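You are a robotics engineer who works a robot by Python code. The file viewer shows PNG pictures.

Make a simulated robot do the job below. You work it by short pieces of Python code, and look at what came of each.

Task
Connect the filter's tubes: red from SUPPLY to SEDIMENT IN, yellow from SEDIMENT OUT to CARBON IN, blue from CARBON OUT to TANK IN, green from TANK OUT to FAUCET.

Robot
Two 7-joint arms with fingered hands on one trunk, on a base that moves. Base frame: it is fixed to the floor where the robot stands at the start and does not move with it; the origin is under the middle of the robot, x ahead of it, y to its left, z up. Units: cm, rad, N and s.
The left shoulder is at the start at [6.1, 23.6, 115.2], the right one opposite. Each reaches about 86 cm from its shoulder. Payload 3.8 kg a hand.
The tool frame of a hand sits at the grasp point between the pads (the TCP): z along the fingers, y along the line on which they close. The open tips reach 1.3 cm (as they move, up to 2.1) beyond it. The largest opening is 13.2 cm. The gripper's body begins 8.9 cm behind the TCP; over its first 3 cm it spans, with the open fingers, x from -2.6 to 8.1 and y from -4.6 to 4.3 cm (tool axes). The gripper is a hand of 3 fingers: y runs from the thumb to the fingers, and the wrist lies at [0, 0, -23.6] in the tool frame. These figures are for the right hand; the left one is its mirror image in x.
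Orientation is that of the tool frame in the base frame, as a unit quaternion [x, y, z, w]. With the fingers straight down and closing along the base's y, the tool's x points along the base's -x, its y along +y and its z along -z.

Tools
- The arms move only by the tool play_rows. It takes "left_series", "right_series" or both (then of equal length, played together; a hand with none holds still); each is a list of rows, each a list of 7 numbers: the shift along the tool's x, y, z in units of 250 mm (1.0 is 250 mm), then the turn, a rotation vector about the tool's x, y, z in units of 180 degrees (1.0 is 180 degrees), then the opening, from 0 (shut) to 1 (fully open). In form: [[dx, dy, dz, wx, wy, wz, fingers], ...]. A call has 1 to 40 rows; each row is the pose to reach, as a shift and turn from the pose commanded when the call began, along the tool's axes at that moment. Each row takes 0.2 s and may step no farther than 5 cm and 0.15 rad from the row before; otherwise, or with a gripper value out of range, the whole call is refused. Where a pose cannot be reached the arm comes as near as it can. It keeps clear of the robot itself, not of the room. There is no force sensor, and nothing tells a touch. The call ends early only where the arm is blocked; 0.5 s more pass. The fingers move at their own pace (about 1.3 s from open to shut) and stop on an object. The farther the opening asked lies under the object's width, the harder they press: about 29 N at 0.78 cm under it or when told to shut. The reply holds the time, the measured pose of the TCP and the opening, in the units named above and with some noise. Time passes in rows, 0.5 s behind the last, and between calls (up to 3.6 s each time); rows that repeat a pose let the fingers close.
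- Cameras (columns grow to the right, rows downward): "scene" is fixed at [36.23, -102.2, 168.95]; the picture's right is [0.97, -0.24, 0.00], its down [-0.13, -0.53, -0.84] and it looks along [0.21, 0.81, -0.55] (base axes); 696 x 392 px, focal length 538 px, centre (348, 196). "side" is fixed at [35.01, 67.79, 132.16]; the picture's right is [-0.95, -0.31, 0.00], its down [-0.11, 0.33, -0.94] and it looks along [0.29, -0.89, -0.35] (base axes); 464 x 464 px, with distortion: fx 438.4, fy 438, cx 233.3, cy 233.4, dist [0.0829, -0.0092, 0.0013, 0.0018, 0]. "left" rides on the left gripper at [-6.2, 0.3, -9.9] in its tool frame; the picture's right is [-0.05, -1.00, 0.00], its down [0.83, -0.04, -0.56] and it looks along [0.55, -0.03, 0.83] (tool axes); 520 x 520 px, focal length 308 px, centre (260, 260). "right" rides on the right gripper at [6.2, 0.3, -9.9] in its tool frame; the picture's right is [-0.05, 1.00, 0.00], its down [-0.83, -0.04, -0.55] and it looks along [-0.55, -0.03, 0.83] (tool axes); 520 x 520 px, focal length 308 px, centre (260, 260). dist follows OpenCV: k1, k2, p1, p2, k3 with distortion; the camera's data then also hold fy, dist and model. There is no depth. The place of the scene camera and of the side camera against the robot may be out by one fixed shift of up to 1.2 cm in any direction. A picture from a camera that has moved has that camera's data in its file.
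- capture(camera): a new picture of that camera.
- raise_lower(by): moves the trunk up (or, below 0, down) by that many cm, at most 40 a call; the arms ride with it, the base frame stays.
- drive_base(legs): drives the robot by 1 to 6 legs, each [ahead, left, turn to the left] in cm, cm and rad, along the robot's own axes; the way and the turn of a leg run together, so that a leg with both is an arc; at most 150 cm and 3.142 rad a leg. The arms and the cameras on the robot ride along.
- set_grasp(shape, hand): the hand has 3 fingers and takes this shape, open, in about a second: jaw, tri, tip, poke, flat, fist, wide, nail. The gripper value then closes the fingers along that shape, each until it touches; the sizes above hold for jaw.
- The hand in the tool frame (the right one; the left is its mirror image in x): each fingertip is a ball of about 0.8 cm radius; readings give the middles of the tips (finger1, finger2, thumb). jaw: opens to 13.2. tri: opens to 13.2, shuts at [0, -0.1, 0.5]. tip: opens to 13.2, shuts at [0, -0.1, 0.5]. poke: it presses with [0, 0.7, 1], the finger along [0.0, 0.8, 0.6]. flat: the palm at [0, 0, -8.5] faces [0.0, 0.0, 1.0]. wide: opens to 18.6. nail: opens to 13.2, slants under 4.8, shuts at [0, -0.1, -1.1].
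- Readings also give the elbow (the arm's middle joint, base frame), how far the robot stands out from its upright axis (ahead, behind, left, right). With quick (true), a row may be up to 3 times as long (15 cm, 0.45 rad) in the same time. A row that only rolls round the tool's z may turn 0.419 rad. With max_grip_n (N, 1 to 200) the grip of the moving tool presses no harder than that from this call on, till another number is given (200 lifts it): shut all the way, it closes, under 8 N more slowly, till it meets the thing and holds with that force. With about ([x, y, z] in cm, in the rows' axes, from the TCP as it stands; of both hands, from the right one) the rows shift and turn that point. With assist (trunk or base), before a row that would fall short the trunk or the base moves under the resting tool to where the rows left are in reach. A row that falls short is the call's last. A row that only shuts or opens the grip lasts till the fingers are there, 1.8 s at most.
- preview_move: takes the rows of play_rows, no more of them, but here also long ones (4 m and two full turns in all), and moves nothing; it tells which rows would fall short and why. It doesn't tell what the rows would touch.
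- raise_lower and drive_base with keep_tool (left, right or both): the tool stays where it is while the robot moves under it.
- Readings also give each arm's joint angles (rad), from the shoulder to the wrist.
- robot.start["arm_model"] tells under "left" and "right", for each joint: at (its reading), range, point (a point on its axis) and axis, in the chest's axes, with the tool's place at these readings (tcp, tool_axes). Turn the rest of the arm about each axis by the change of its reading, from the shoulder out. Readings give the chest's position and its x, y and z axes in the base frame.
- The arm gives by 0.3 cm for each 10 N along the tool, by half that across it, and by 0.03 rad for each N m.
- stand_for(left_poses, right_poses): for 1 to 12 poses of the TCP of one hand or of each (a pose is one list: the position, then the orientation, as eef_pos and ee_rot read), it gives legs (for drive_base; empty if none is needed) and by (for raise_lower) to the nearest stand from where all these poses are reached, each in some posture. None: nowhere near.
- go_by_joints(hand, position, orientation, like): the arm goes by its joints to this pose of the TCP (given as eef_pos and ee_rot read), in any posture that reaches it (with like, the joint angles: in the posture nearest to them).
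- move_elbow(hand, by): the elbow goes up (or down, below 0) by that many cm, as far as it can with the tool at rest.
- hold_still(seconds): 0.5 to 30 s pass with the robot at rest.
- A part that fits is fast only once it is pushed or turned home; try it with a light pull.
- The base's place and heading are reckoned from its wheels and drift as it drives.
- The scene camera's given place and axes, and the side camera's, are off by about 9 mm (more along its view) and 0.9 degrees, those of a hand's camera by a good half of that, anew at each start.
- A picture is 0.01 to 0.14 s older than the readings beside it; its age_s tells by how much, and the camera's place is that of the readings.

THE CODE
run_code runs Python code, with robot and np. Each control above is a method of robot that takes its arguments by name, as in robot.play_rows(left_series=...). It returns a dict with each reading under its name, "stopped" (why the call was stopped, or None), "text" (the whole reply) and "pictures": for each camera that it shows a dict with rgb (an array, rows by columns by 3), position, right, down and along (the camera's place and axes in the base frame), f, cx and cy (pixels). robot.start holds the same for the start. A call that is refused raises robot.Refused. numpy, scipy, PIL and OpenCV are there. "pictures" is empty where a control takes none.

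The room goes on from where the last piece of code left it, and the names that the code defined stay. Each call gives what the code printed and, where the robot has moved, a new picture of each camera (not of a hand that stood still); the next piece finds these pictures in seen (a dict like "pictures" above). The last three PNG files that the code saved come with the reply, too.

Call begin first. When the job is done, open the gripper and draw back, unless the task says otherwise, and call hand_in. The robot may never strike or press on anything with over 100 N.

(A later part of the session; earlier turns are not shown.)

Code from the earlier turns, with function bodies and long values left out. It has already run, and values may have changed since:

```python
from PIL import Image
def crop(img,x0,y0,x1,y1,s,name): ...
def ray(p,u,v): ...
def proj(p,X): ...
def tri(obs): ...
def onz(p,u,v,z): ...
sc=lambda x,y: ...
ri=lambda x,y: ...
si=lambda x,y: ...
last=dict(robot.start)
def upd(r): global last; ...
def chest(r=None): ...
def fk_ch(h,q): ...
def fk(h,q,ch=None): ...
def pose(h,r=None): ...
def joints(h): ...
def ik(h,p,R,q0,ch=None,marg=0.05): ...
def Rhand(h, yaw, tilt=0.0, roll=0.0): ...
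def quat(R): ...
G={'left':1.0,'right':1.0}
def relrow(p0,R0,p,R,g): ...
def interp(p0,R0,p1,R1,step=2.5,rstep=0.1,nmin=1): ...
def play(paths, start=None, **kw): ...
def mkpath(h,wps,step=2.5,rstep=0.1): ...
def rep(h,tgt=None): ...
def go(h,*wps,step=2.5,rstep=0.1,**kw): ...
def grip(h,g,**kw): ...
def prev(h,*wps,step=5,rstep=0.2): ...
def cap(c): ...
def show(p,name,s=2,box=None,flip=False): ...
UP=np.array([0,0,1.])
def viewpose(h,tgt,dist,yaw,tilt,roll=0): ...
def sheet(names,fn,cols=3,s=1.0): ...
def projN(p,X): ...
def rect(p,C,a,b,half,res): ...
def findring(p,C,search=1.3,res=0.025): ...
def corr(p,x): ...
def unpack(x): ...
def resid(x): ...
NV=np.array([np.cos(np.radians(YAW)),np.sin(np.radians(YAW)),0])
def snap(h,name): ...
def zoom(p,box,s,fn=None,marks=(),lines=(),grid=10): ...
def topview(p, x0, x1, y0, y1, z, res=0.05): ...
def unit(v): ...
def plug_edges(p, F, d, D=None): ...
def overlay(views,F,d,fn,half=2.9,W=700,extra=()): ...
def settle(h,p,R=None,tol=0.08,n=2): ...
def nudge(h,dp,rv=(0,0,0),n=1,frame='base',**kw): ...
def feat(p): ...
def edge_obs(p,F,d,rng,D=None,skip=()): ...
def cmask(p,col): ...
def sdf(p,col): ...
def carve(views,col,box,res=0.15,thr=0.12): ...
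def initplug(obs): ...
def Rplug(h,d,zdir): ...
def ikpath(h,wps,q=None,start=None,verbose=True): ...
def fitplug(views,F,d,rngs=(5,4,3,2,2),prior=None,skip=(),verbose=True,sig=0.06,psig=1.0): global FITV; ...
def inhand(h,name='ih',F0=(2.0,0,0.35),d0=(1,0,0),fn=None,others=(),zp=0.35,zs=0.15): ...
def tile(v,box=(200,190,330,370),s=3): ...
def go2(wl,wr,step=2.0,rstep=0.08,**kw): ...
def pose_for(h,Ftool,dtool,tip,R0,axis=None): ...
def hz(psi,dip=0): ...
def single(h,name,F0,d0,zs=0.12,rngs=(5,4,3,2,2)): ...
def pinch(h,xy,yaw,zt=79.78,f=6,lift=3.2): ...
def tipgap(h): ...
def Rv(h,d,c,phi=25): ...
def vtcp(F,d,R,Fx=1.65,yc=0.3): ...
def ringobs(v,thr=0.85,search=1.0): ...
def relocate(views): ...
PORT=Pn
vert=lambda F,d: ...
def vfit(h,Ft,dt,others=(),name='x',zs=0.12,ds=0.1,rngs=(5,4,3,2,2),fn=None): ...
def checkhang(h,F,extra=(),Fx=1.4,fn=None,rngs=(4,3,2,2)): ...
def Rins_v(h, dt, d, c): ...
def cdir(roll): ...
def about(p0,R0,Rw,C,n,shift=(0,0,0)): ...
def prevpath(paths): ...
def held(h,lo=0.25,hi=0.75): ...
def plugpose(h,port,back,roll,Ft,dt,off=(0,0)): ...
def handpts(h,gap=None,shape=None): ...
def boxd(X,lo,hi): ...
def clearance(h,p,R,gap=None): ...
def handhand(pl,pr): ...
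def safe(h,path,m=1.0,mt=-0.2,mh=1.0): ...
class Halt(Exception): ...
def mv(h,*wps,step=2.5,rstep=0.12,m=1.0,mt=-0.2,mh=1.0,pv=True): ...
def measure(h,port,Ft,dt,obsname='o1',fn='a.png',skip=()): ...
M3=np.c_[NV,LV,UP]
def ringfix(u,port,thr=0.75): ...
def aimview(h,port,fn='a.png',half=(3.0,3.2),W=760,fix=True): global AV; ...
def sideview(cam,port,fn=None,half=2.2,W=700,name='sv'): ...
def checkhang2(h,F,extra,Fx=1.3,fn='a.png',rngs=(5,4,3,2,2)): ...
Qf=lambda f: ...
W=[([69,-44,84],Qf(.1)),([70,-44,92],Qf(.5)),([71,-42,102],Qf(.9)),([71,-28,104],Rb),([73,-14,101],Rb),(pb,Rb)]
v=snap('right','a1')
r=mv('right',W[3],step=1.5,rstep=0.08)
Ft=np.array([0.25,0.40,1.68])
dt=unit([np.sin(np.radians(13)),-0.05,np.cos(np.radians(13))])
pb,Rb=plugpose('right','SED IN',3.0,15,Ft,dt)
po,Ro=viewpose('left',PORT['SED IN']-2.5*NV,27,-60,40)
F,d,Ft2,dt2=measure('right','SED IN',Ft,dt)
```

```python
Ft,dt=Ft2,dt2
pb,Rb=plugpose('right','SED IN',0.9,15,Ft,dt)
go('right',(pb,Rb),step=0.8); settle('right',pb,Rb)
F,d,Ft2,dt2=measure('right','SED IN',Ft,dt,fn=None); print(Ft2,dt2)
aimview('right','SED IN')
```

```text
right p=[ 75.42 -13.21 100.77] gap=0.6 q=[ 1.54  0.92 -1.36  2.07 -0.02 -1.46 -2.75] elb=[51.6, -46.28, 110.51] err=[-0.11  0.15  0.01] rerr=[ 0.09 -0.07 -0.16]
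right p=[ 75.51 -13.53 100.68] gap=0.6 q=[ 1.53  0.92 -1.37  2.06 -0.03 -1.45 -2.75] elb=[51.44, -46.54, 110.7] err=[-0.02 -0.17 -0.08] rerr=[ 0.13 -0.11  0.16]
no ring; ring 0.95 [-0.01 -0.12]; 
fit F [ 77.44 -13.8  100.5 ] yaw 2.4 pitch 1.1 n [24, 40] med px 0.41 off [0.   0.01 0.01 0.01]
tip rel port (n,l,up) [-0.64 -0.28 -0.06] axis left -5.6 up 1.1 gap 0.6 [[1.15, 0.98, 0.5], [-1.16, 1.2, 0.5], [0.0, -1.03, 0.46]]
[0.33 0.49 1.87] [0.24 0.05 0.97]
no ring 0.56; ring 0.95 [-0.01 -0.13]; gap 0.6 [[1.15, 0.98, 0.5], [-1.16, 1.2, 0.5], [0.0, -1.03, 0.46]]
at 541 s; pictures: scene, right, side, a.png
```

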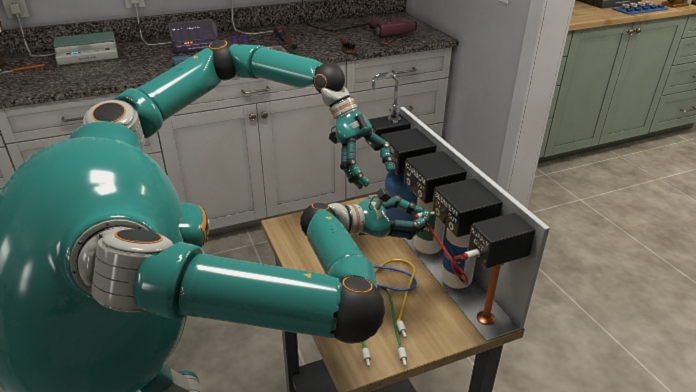

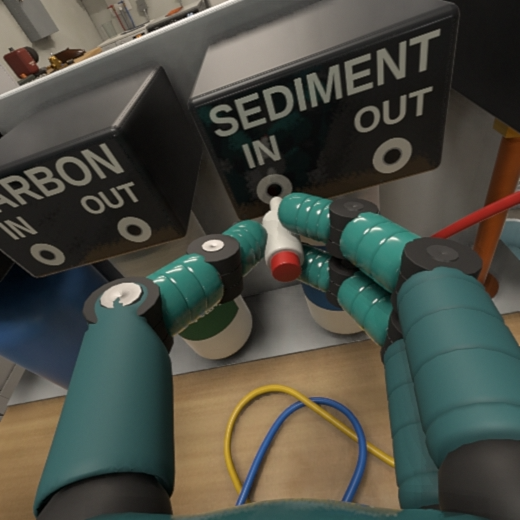

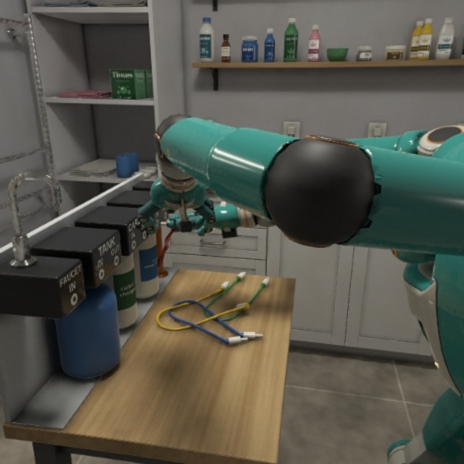

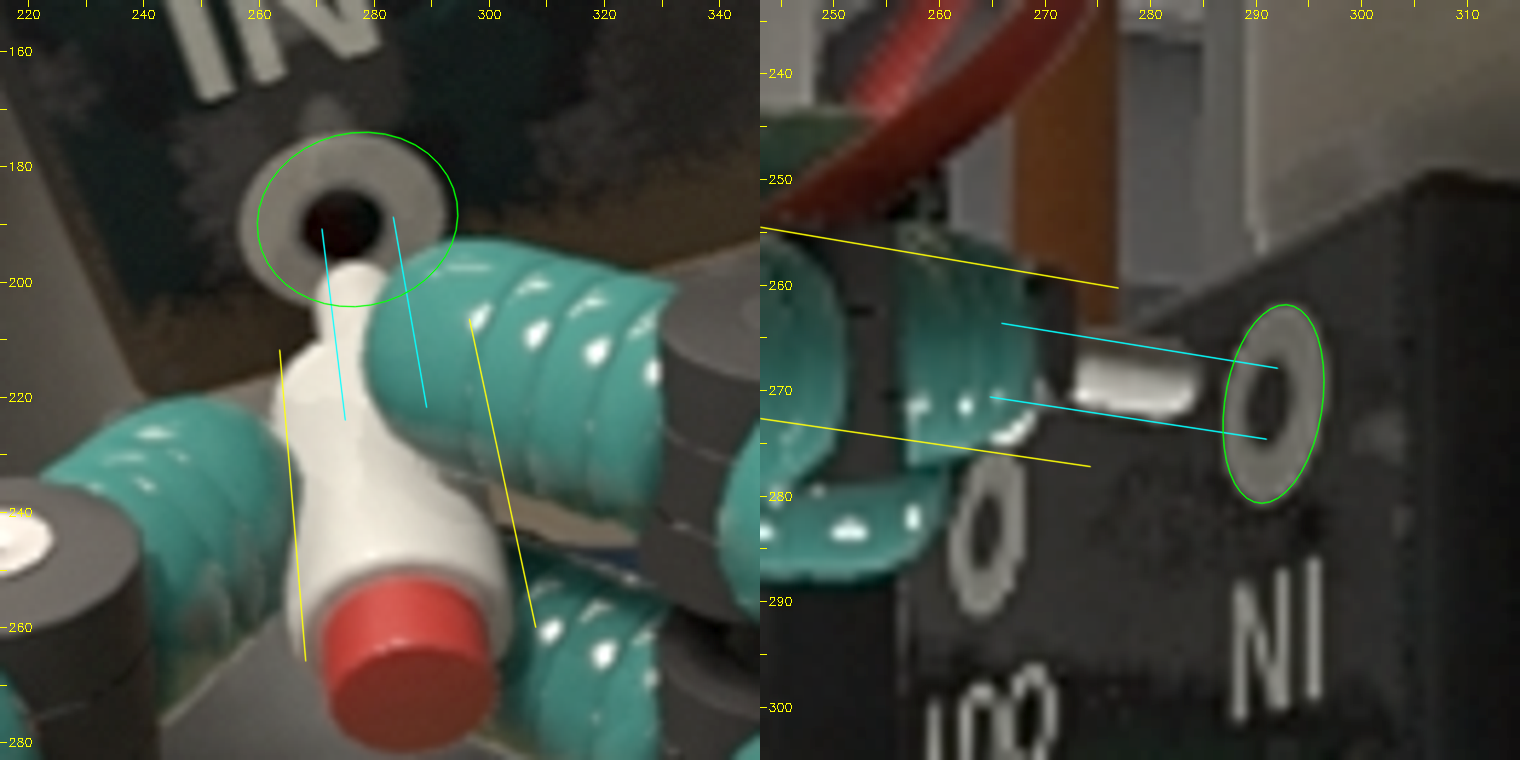

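```python
ims=[]
nudge('right',0.8*NV+0.06*UP,n=2); ims.append(sideview('left','SED IN',W=500))
nudge('right',0.8*NV,n=2); ims.append(sideview('left','SED IN',W=500))
v=snap('right','x'); ims.append(zoom(v,(230,160,330,260),5)[:500,:500])
Image.fromarray(np.hstack(ims)).save('a.png'); print(last['right_fingertips'])
```

```text
right moved [ 0.81  0.3  -0.12] now [ 76.32 -13.23 100.56] gap 0.6
right moved [0.49 0.04 0.2 ] now [ 76.81 -13.19 100.76] gap 0.6
[[1.15, 0.98, 0.5], [-1.16, 1.2, 0.5], [0.0, -1.03, 0.46]]
at 543 s; pictures: scene, right, side, a.png
```

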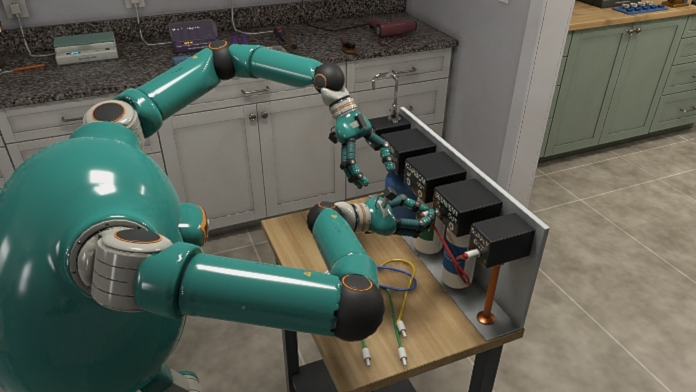

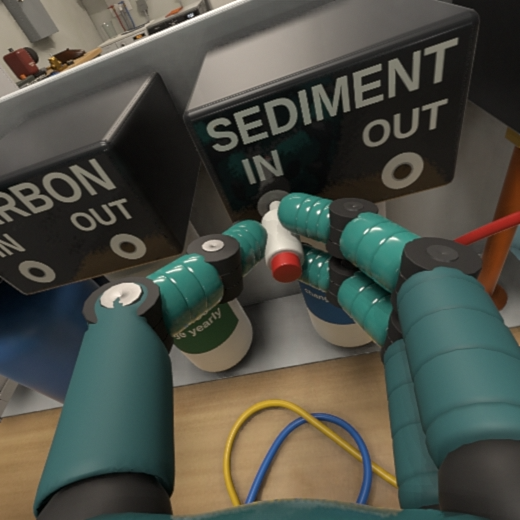

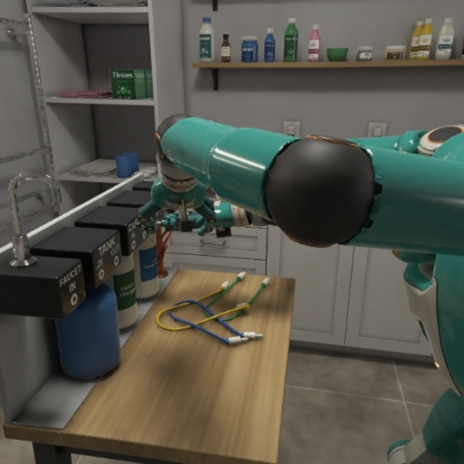

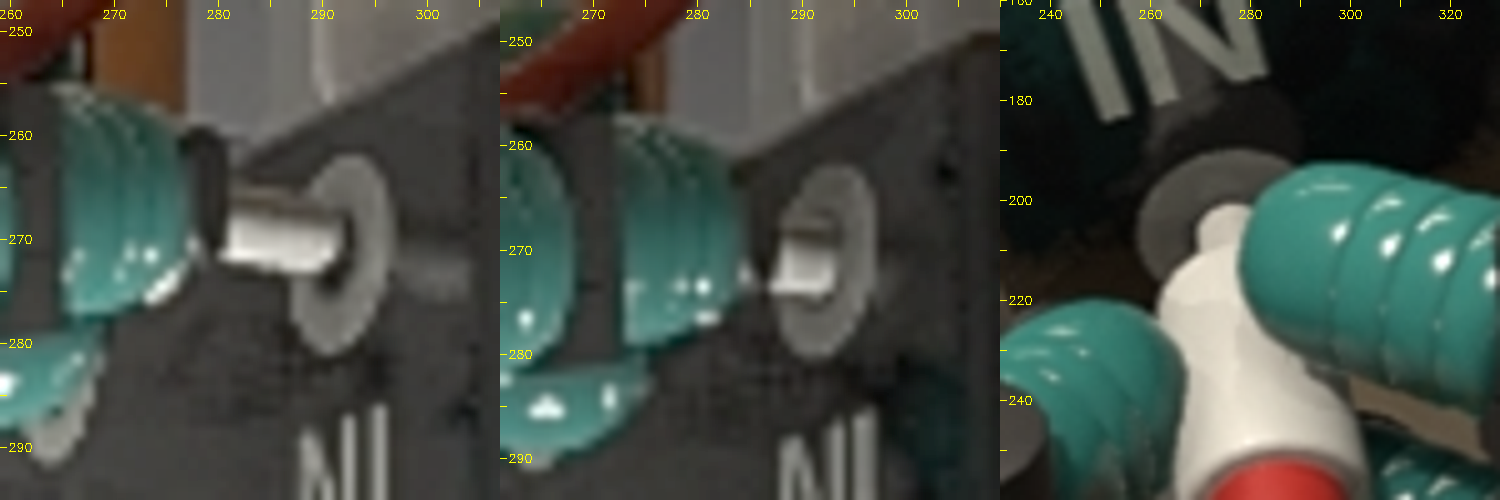

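```python
def look(h,port,W=400):
    o='left' if h=='right' else 'right'
    a=sideview(o,port,W=W); v=snap(h,'x'); 
    box=(230,175,330,275) if h=='right' else (190,175,290,275)
    b=zoom(v,box,W/100+1e-6)[:W,:W]; b=np.clip(255*(b/255.)**0.7,0,255).astype(np.uint8)
    return np.vstack([a,b])
def along(h): return (pose(h)[0]-PORT[CURP])@NV
CURP='SED IN'
ims=[]
nudge('right',0.6*NV,n=2); print(along('right')); ims.append(look('right',CURP))
nudge('right',0.5*NV,n=2); print(along('right')); ims.append(look('right',CURP))
Image.fromarray(np.hstack(ims)).save('a.png'); print(last['right_fingertips'])
```

```text
right moved [ 0.64  0.05 -0.02] now [ 77.45 -13.14 100.74] gap 0.61
-2.132591379632626
right moved [0.26 0.16 0.06] now [ 77.71 -12.98 100.8 ] gap 0.66
-1.852963081932404
[[1.15, 0.98, 0.5], [-1.16, 1.2, 0.5], [0.05, -1.03, 0.24]]
at 544 s; pictures: scene, right, side, a.png
```

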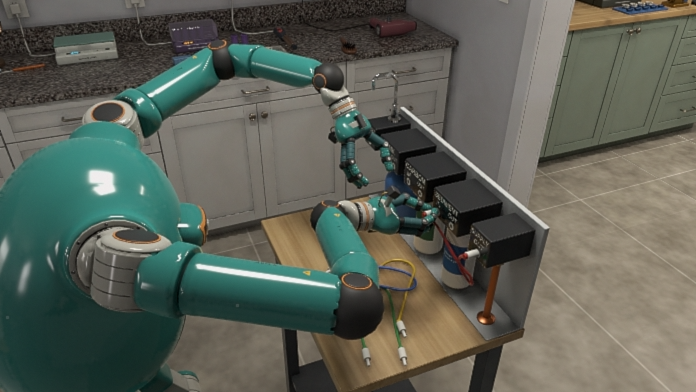

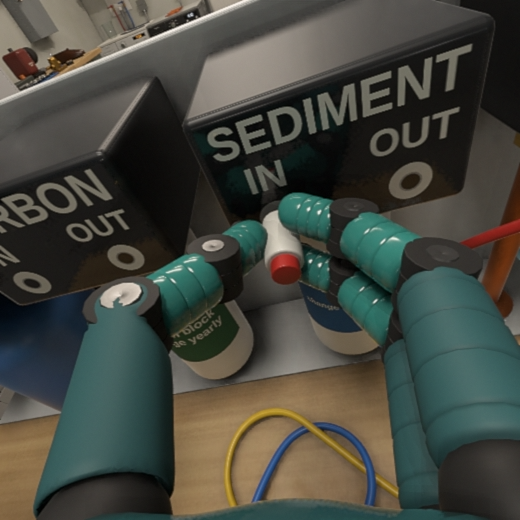

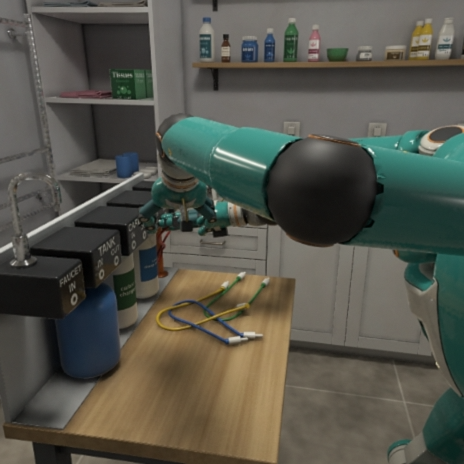

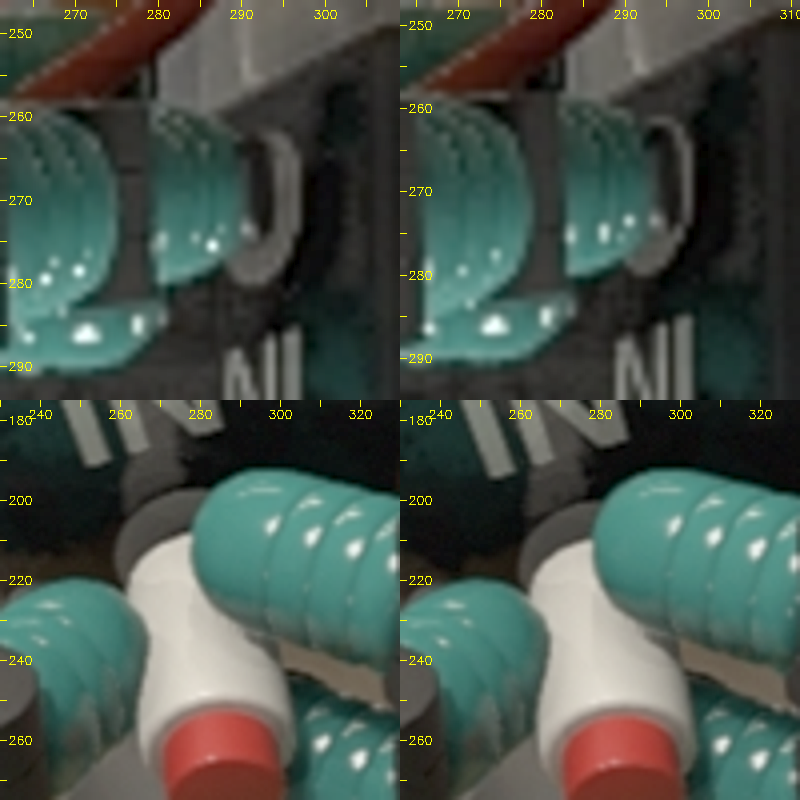

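```python
ims=[]
grip('right',0,max_grip_n=16); print(along('right')); ims.append(look('right',CURP))
nudge('right',0.3*NV,n=1); print(along('right')); ims.append(look('right',CURP))
nudge('right',0.25*NV,n=1); print(along('right')); ims.append(look('right',CURP))
Image.fromarray(np.hstack(ims)).save('a.png'); print(last['right_fingertips'])
```

```text
right gap 0.71 [[1.29, 1.08, 0.35], [-1.16, 1.2, 0.5], [0.0, -0.89, 0.31]]
-1.8034434949672453
right moved [-0.16 -0.12 -0.02] now [ 77.6  -13.1  100.77] gap 0.71
-1.9785010073668257
right moved [ 0.46  0.14 -0.06] now [ 78.06 -12.96 100.71] gap 0.72
-1.50356016749118
[[1.29, 1.08, 0.35], [-1.16, 1.2, 0.5], [0.0, -0.89, 0.31]]
at 546 s; pictures: scene, right, side, a.png
```

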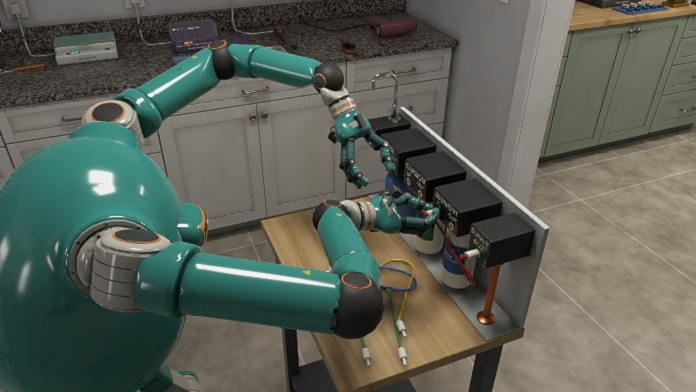

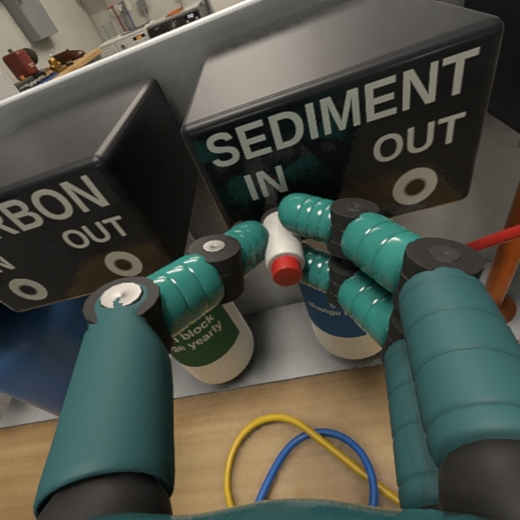

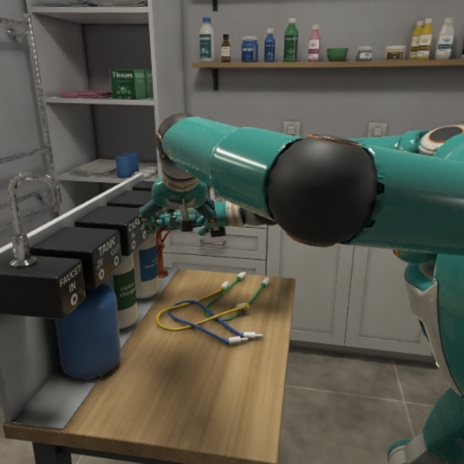

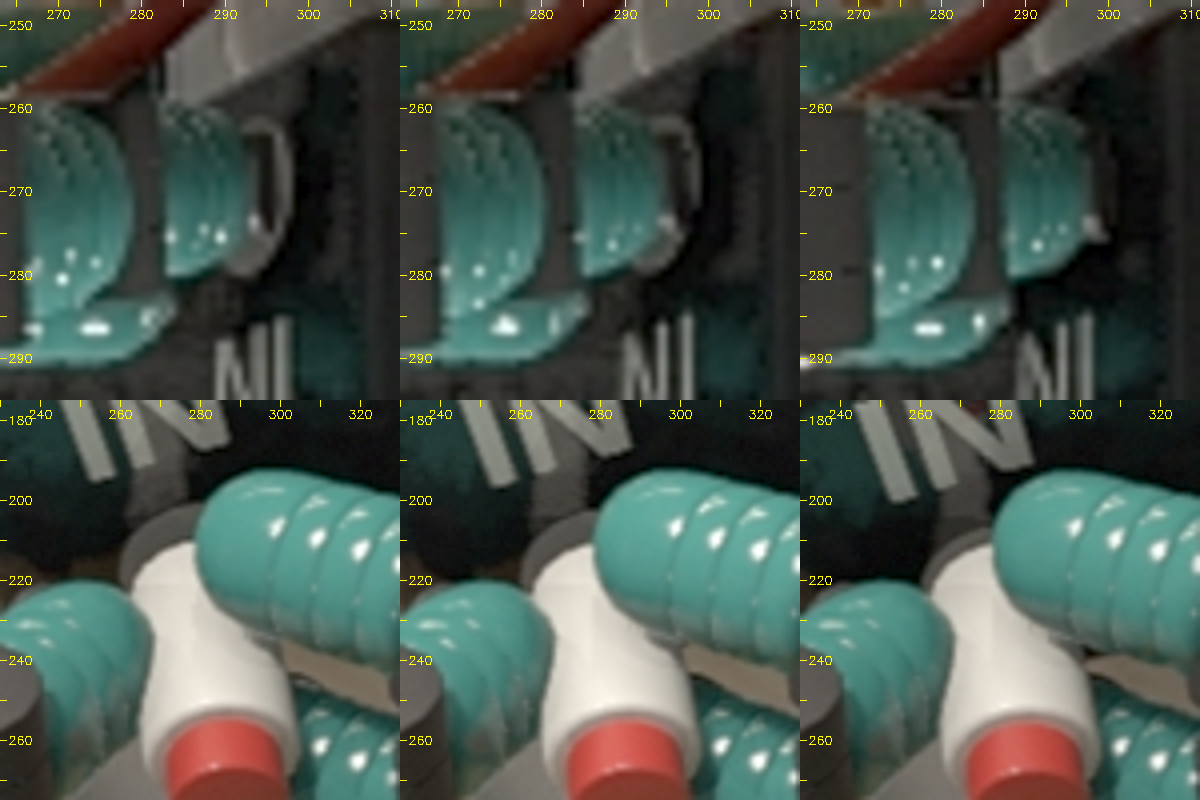

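```python
ims=[]
nudge('right',0.2*NV,n=1); print(along('right')); ims.append(look('right',CURP))
nudge('right',-0.55*NV,n=1); print(along('right')); ims.append(look('right',CURP))
nudge('right',-0.35*NV,n=1); print(along('right')); ims.append(look('right',CURP))
Image.fromarray(np.hstack(ims)).save('a.png'); print(last['right_fingertips'])
```

```text
right moved [0.01 0.   0.  ] now [ 78.07 -12.96 100.71] gap 0.72
-1.4936562500981596
right moved [-0.03  0.01  0.02] now [ 78.04 -12.95 100.73] gap 0.74
-1.5219850994346433
right moved [-0.02 -0.03  0.07] now [ 78.02 -12.98 100.8 ] gap 0.68
-1.545941642748487
[[1.19, 0.99, 0.5], [-1.16, 1.2, 0.5], [0.0, -0.89, 0.31]]
at 547 s; pictures: scene, side, a.png
```

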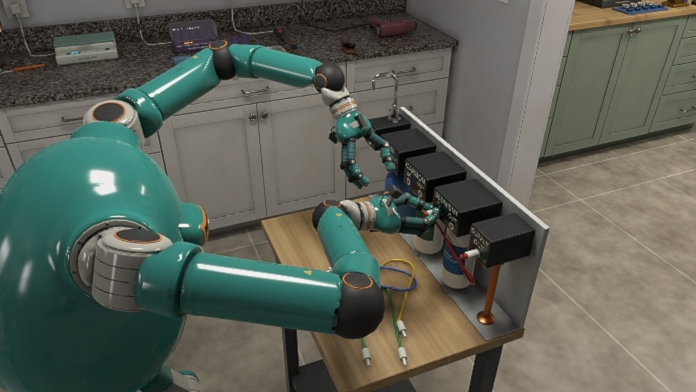

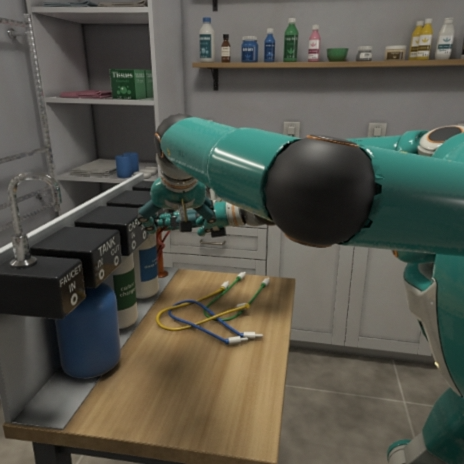

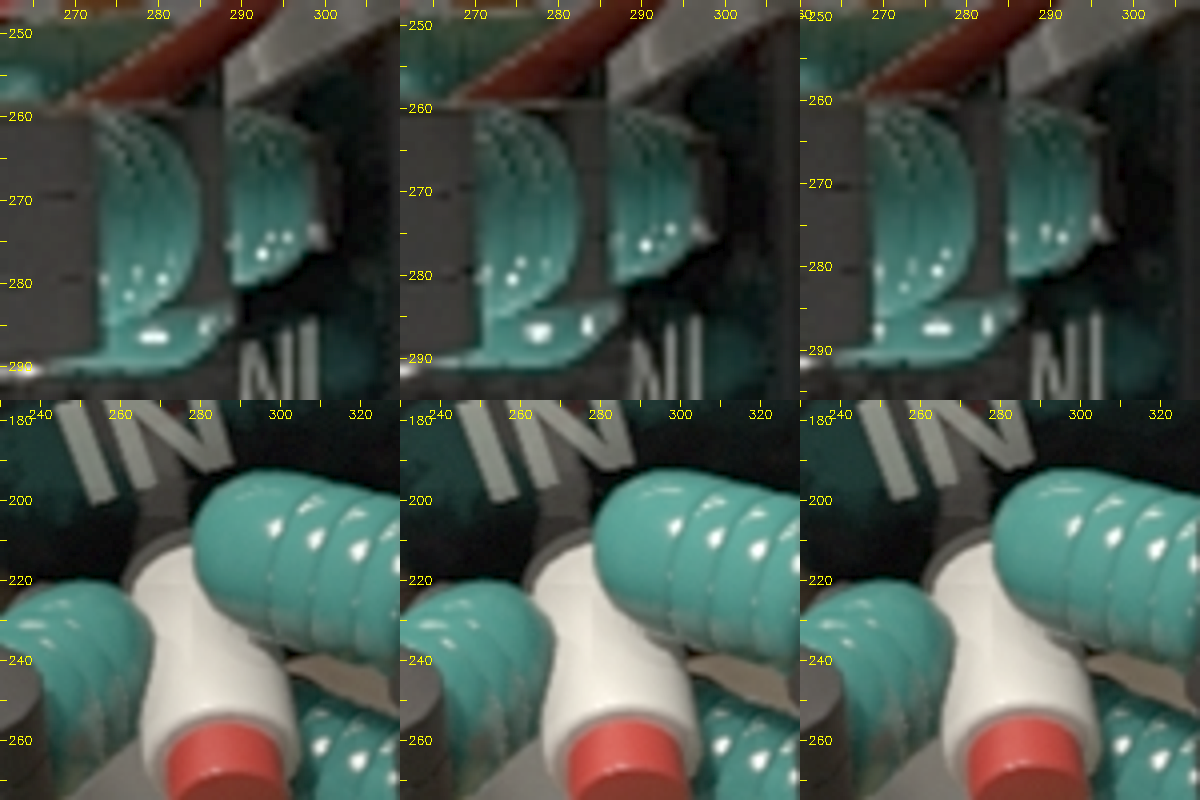

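```python
ims=[]
nudge('right',-0.32*NV,n=1); print(along('right')); ims.append(look('right',CURP))
nudge('right',0.25*NV,n=1); print(along('right')); 
grip('right',3.2/13.2,max_grip_n=6); ims.append(look('right',CURP))
Image.fromarray(np.hstack(ims)).save('a.png'); print(last['right_fingertips'])
```

```text
right moved [-0.04 -0.04  0.  ] now [ 77.98 -13.02 100.8 ] gap 0.59
-1.5910889236909629
right moved [ 0.   -0.01  0.  ] now [ 77.98 -13.03 100.8 ] gap 0.59
-1.5924718265335545
right gap 3.54 [[1.22, 2.39, 0.5], [-1.19, 2.58, 0.5], [-0.01, -2.61, 0.43]]
[[1.22, 2.39, 0.5], [-1.19, 2.58, 0.5], [-0.01, -2.61, 0.43]]
at 549 s; pictures: scene, right, side, a.png
```

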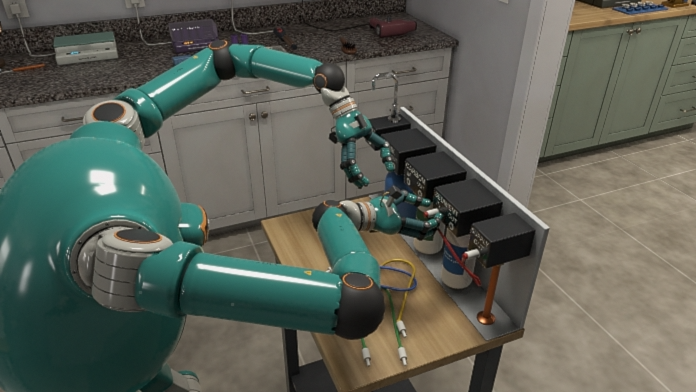

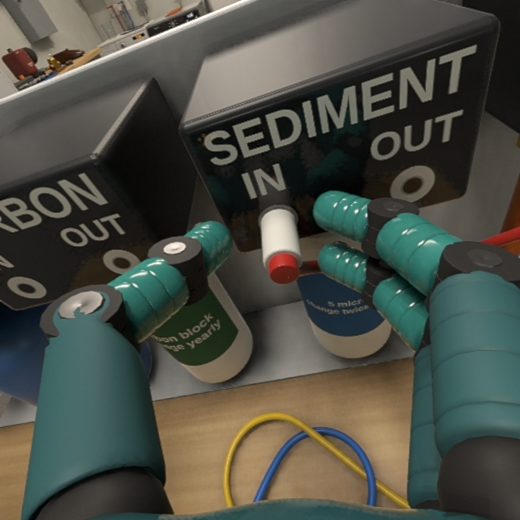

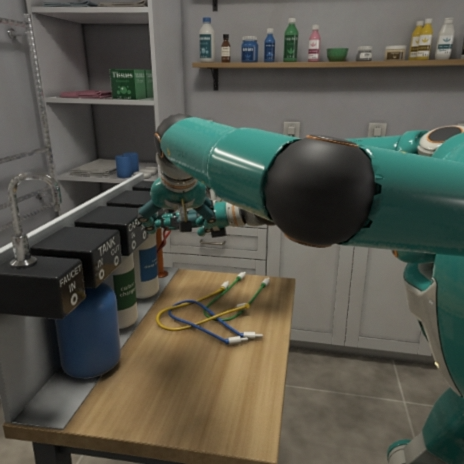

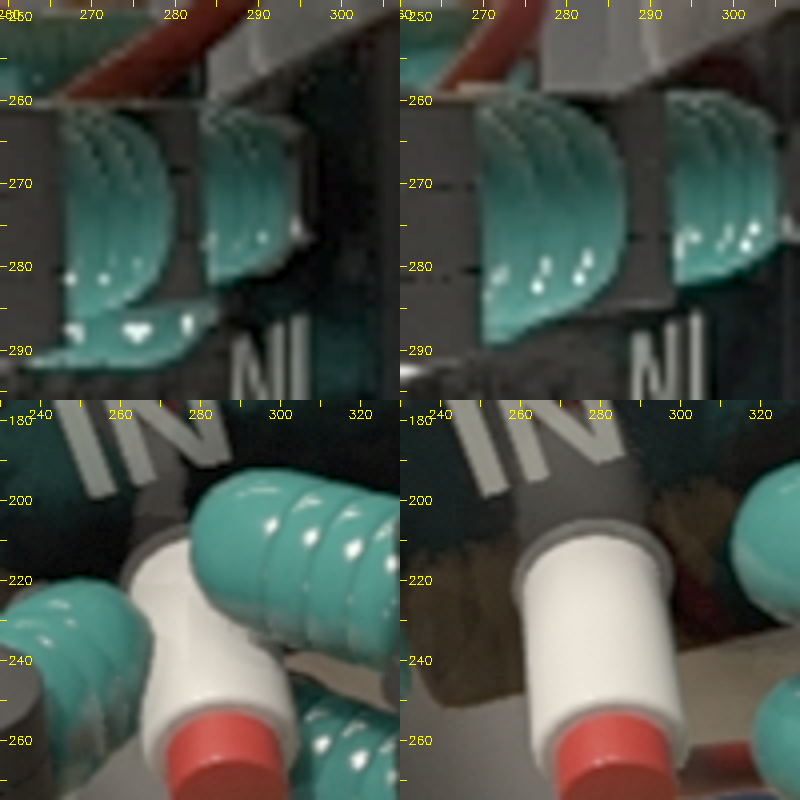

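```python
p,R=pose('right')
go('right',(p-2*NV+0.8*UP,R),(p-8*NV+3*UP,R),step=1.2)
v=snap('right','r1'); w=snap('left','l1'); show(v,'a.png',2); show(w,'b.png',2)
```

```text
right p=[ 70.25 -14.01 103.73] gap=3.33 q=[ 1.56  0.95 -1.34  2.28  0.02 -1.64 -2.77] elb=[51.37, -47.0, 111.79] err=[0.27 0.18 0.13] rerr=[-0.27 -0.07 -0.23]
at 553 s; pictures: scene, right, side, a.png, b.png
```

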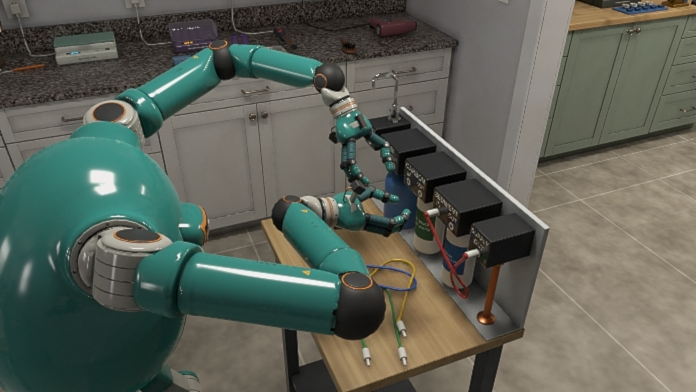

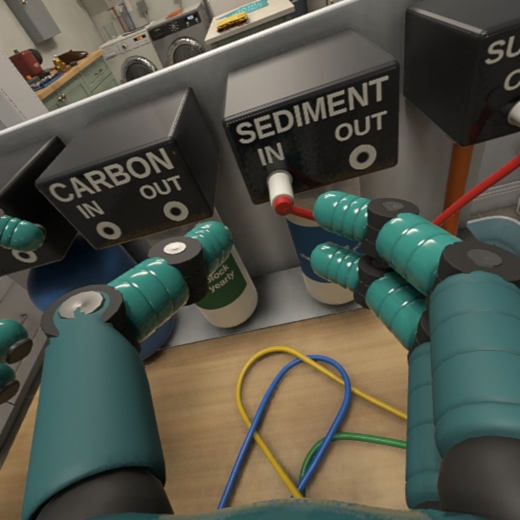

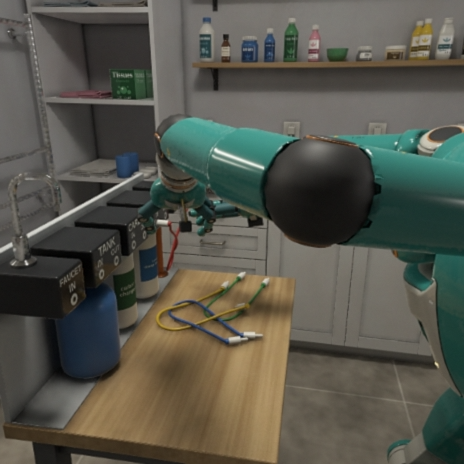

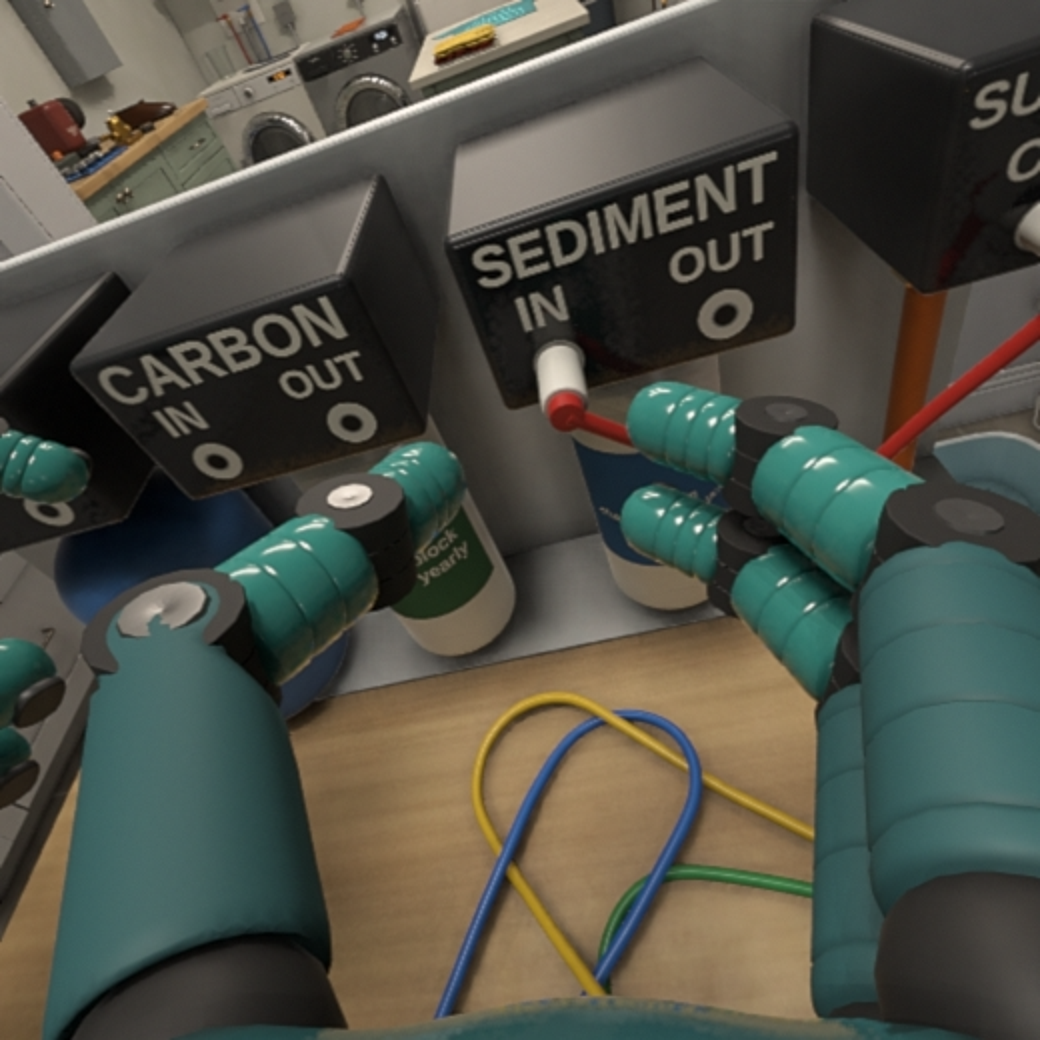

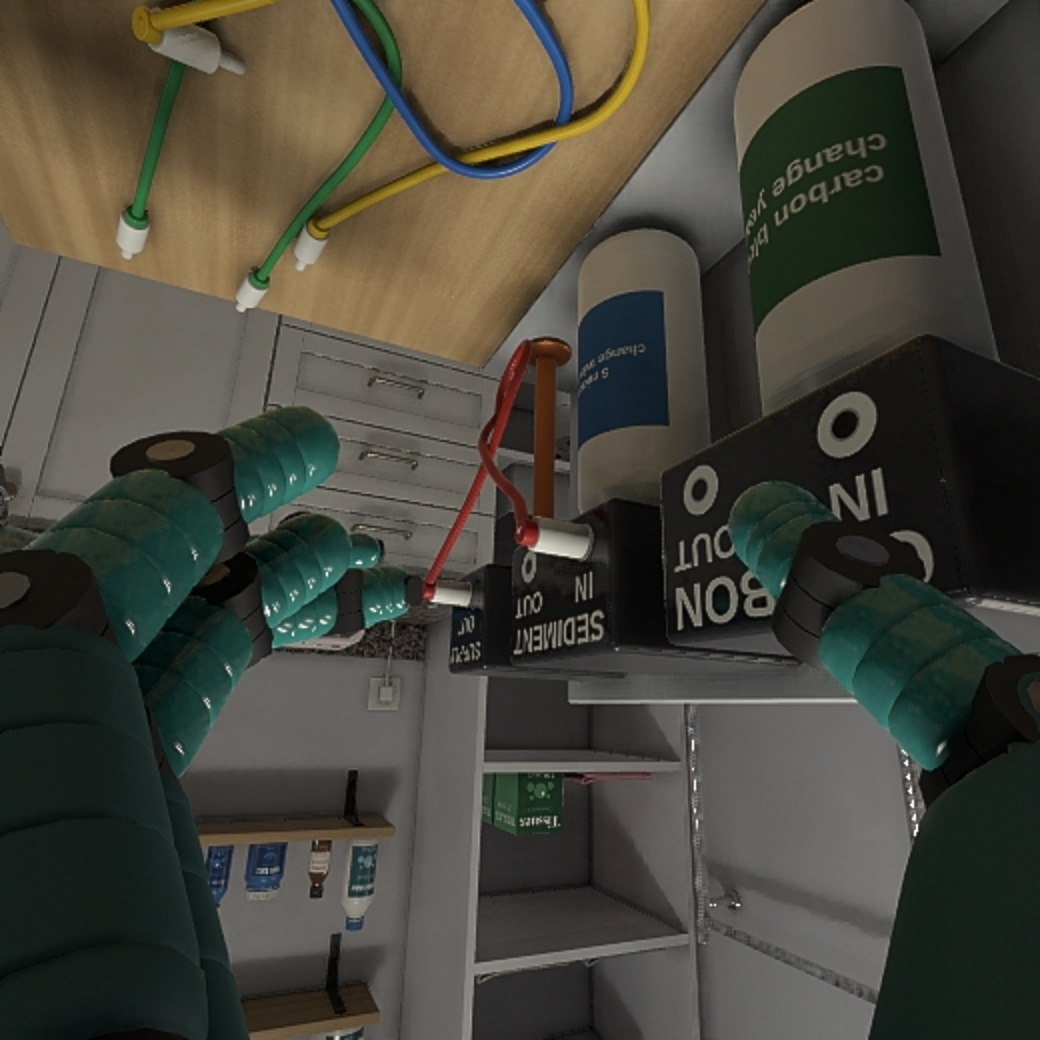

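```python
mv('left',([62,6,108],Rhand('left',-60,25)))
p,R=pose('right')
po,Ro=viewpose('right',[77,-22,93],33,10,70)
print(po); ikpath('right',[(po,Ro)])
po2,Ro2=viewpose('right',[65,-14,80],33,10,33)
print(po2); ikpath('right',[(po,Ro),(po2,Ro2)])
```

```text
left [ 61.81   5.99 108.12] err 0.22 q [ 2.1   1.24 -1.43  1.77  2.03 -1.19 -1.79] gap 7.29
[ 56.58 -24.9   87.61]
  ik [ 56.58 -24.9   87.61] q [-0.17 -0.35 -0.1   2.46  0.03 -0.78 -1.96] e 1.38 worst 1.38 elbow [  6.82 -25.85  85.3 ] wrist [ 35.24 -28.27  94.3 ]
[ 45.48 -16.74  88.1 ]
  ik [ 56.58 -24.9   87.61] q [-0.17 -0.35 -0.1   2.46  0.03 -0.78 -1.96] e 1.38 worst 1.38 elbow [  6.82 -25.85  85.3 ] wrist [ 35.24 -28.27  94.3 ]
  ik [ 45.48 -16.74  88.1 ] q [ 0.23 -0.35 -0.63  2.46 -0.77 -1.96 -1.5 ] e 4.03 worst 5.05 elbow [ 16.62 -22.68  83.87] wrist [ 34.62 -14.87 106.45]
at 555 s; pictures: scene, left, side
```

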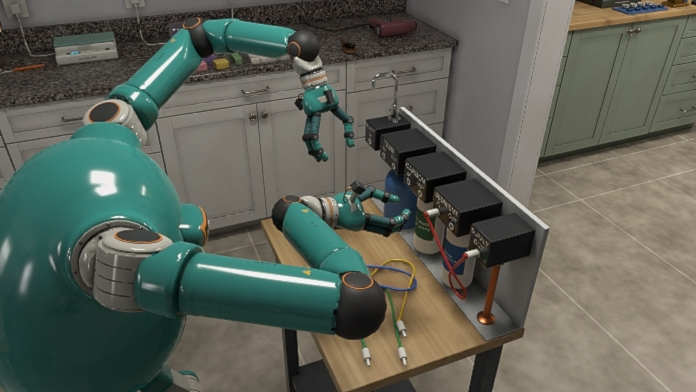

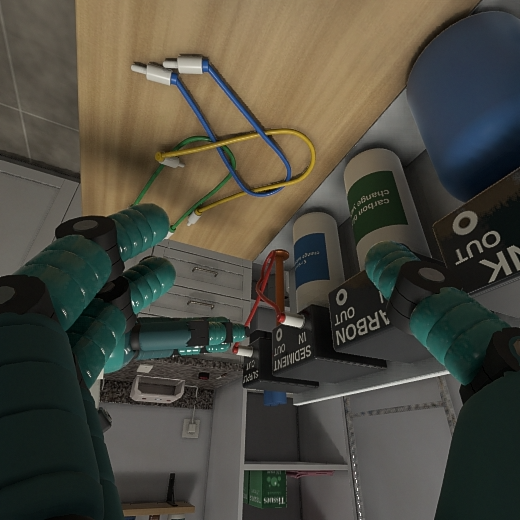

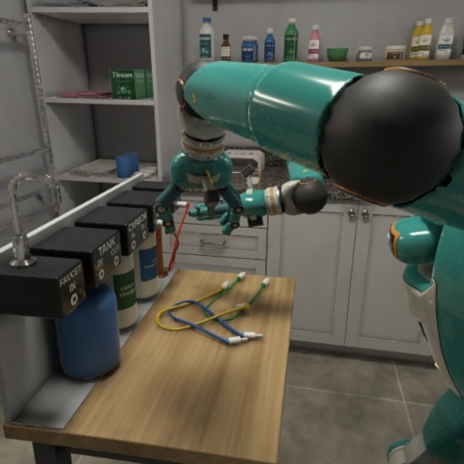

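```python
po,Ro=viewpose('right',[77,-22,93],30,195,-80)
print(po); 
po2,Ro2=viewpose('right',[65,-14,80],34,200,-35)
print(po2); ikpath('right',[(po,Ro),(po2,Ro2)])
print(clearance('right',po,Ro),clearance('right',po2,Ro2),handhand(pose('left'),(po2,Ro2)))
```

```text
[ 64.61 -25.94 105.9 ]
[ 65.11 -14.73 102.3 ]
  ik [ 64.61 -25.94 105.9 ] q [ 1.3   1.49 -1.21  2.46 -0.11 -1.14 -2.95] e 5.08 worst 5.08 elbow [ 40.81 -60.72 115.56] wrist [ 47.06 -32.37 108.35]
  ik [ 65.11 -14.73 102.3 ] q [ 2.84  0.83 -2.52  2.17  1.25 -0.49 -2.95] e 0.97 worst 5.08 elbow [ 40.95 -37.45 142.16] wrist [ 51.58 -19.31 120.88]
(14.704340755593341, 23.68257973686343) (11.88580569496267, 20.25406232368215) 11.45275383195556
at 555 s; pictures: none, as the robot has not moved
```

```python
for yaw,tilt in [(150,-35),(130,-30),(110,-25),(90,-20)]:
    po2,Ro2=viewpose('right',[65,-14,80],33,yaw,tilt)
    print(yaw,tilt,np.round(clearance('right',po2,Ro2),1),'%.1f'%handhand(pose('left'),(po2,Ro2))); ikpath('right',[(po2,Ro2)])
for yaw,tilt,roll in [(195,-80,0),(190,-75,0)]:
    pass
p,R=pose('right'); ikpath('right',[([70,-22,104],R)])
```

```text
150 -35 [12.3 19.3] 7.8
  ik [ 64.55 -14.53 101.3 ] q [ 1.89  0.75 -1.23  1.89  1.19 -1.96 -2.6 ] e 0.00 worst 0.00 elbow [ 53.77 -37.62 119.27] wrist [ 52.82  -7.76 120.67]
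130 -30 [ 9.8 19.2] 7.6
  ik [ 65.58 -15.77 101.23] q [ 1.95  0.72 -1.3   1.67  1.36 -1.96 -2.39] e 0.00 worst 0.00 elbow [ 53.65 -36.3  120.88] wrist [ 58.    -6.72 121.7 ]
110 -25 [ 8.6 19.1] 10.3
  ik [ 65.57 -17.59 101.  ] q [ 1.96  0.74 -1.33  1.54  1.51 -1.96 -2.16] e 0.00 worst 0.01 elbow [ 53.52 -36.83 121.39] wrist [ 62.17  -8.21 122.42]
90 -20 [ 9.4 18.8] 13.7
  ik [ 64.31 -19.39 100.61] q [ 1.93  0.8  -1.29  1.53  1.63 -1.96 -1.87] e 0.00 worst 0.01 elbow [ 53.36 -39.07 120.82] wrist [ 64.32 -11.31 122.82]
  ik [ 70. -22. 104.] q [ 1.5   1.25 -1.34  2.42  0.01 -1.48 -2.73] e 0.00 worst 0.00 elbow [ 46.95 -54.84 114.34] wrist [ 47.1  -25.47 108.7 ]
at 555 s; pictures: none, as the robot has not moved
```

```python
G['right']=0.75
p,R=pose('right')
mv('right',([70,-22,103],R)); v=snap('right','r1'); show(v,'c.png',2)
po2,Ro2=viewpose('right',[65,-13,80],32,150,-38)
mv('right',(po2,Ro2)); t1=snap('right','t1'); show(t1,'a.png',2)
t2=snap('left','t2')
Image.fromarray(np.hstack([topview(t1,50,80,-35,5,80.3,0.05),topview(t2,50,80,-35,5,80.3,0.05)])).save('b.png')
```

```text
right [ 69.77 -21.95 102.95] err 0.24 q [ 1.48  1.24 -1.35  2.42 -0.03 -1.49 -2.71] gap 9.72
right [ 63.72 -13.   100.17] err 0.12 q [ 2.02  0.7  -1.44  1.89  1.25 -1.85 -2.48] gap 9.73
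at 558 s; pictures: scene, right, side, c.png, a.png, b.png
```

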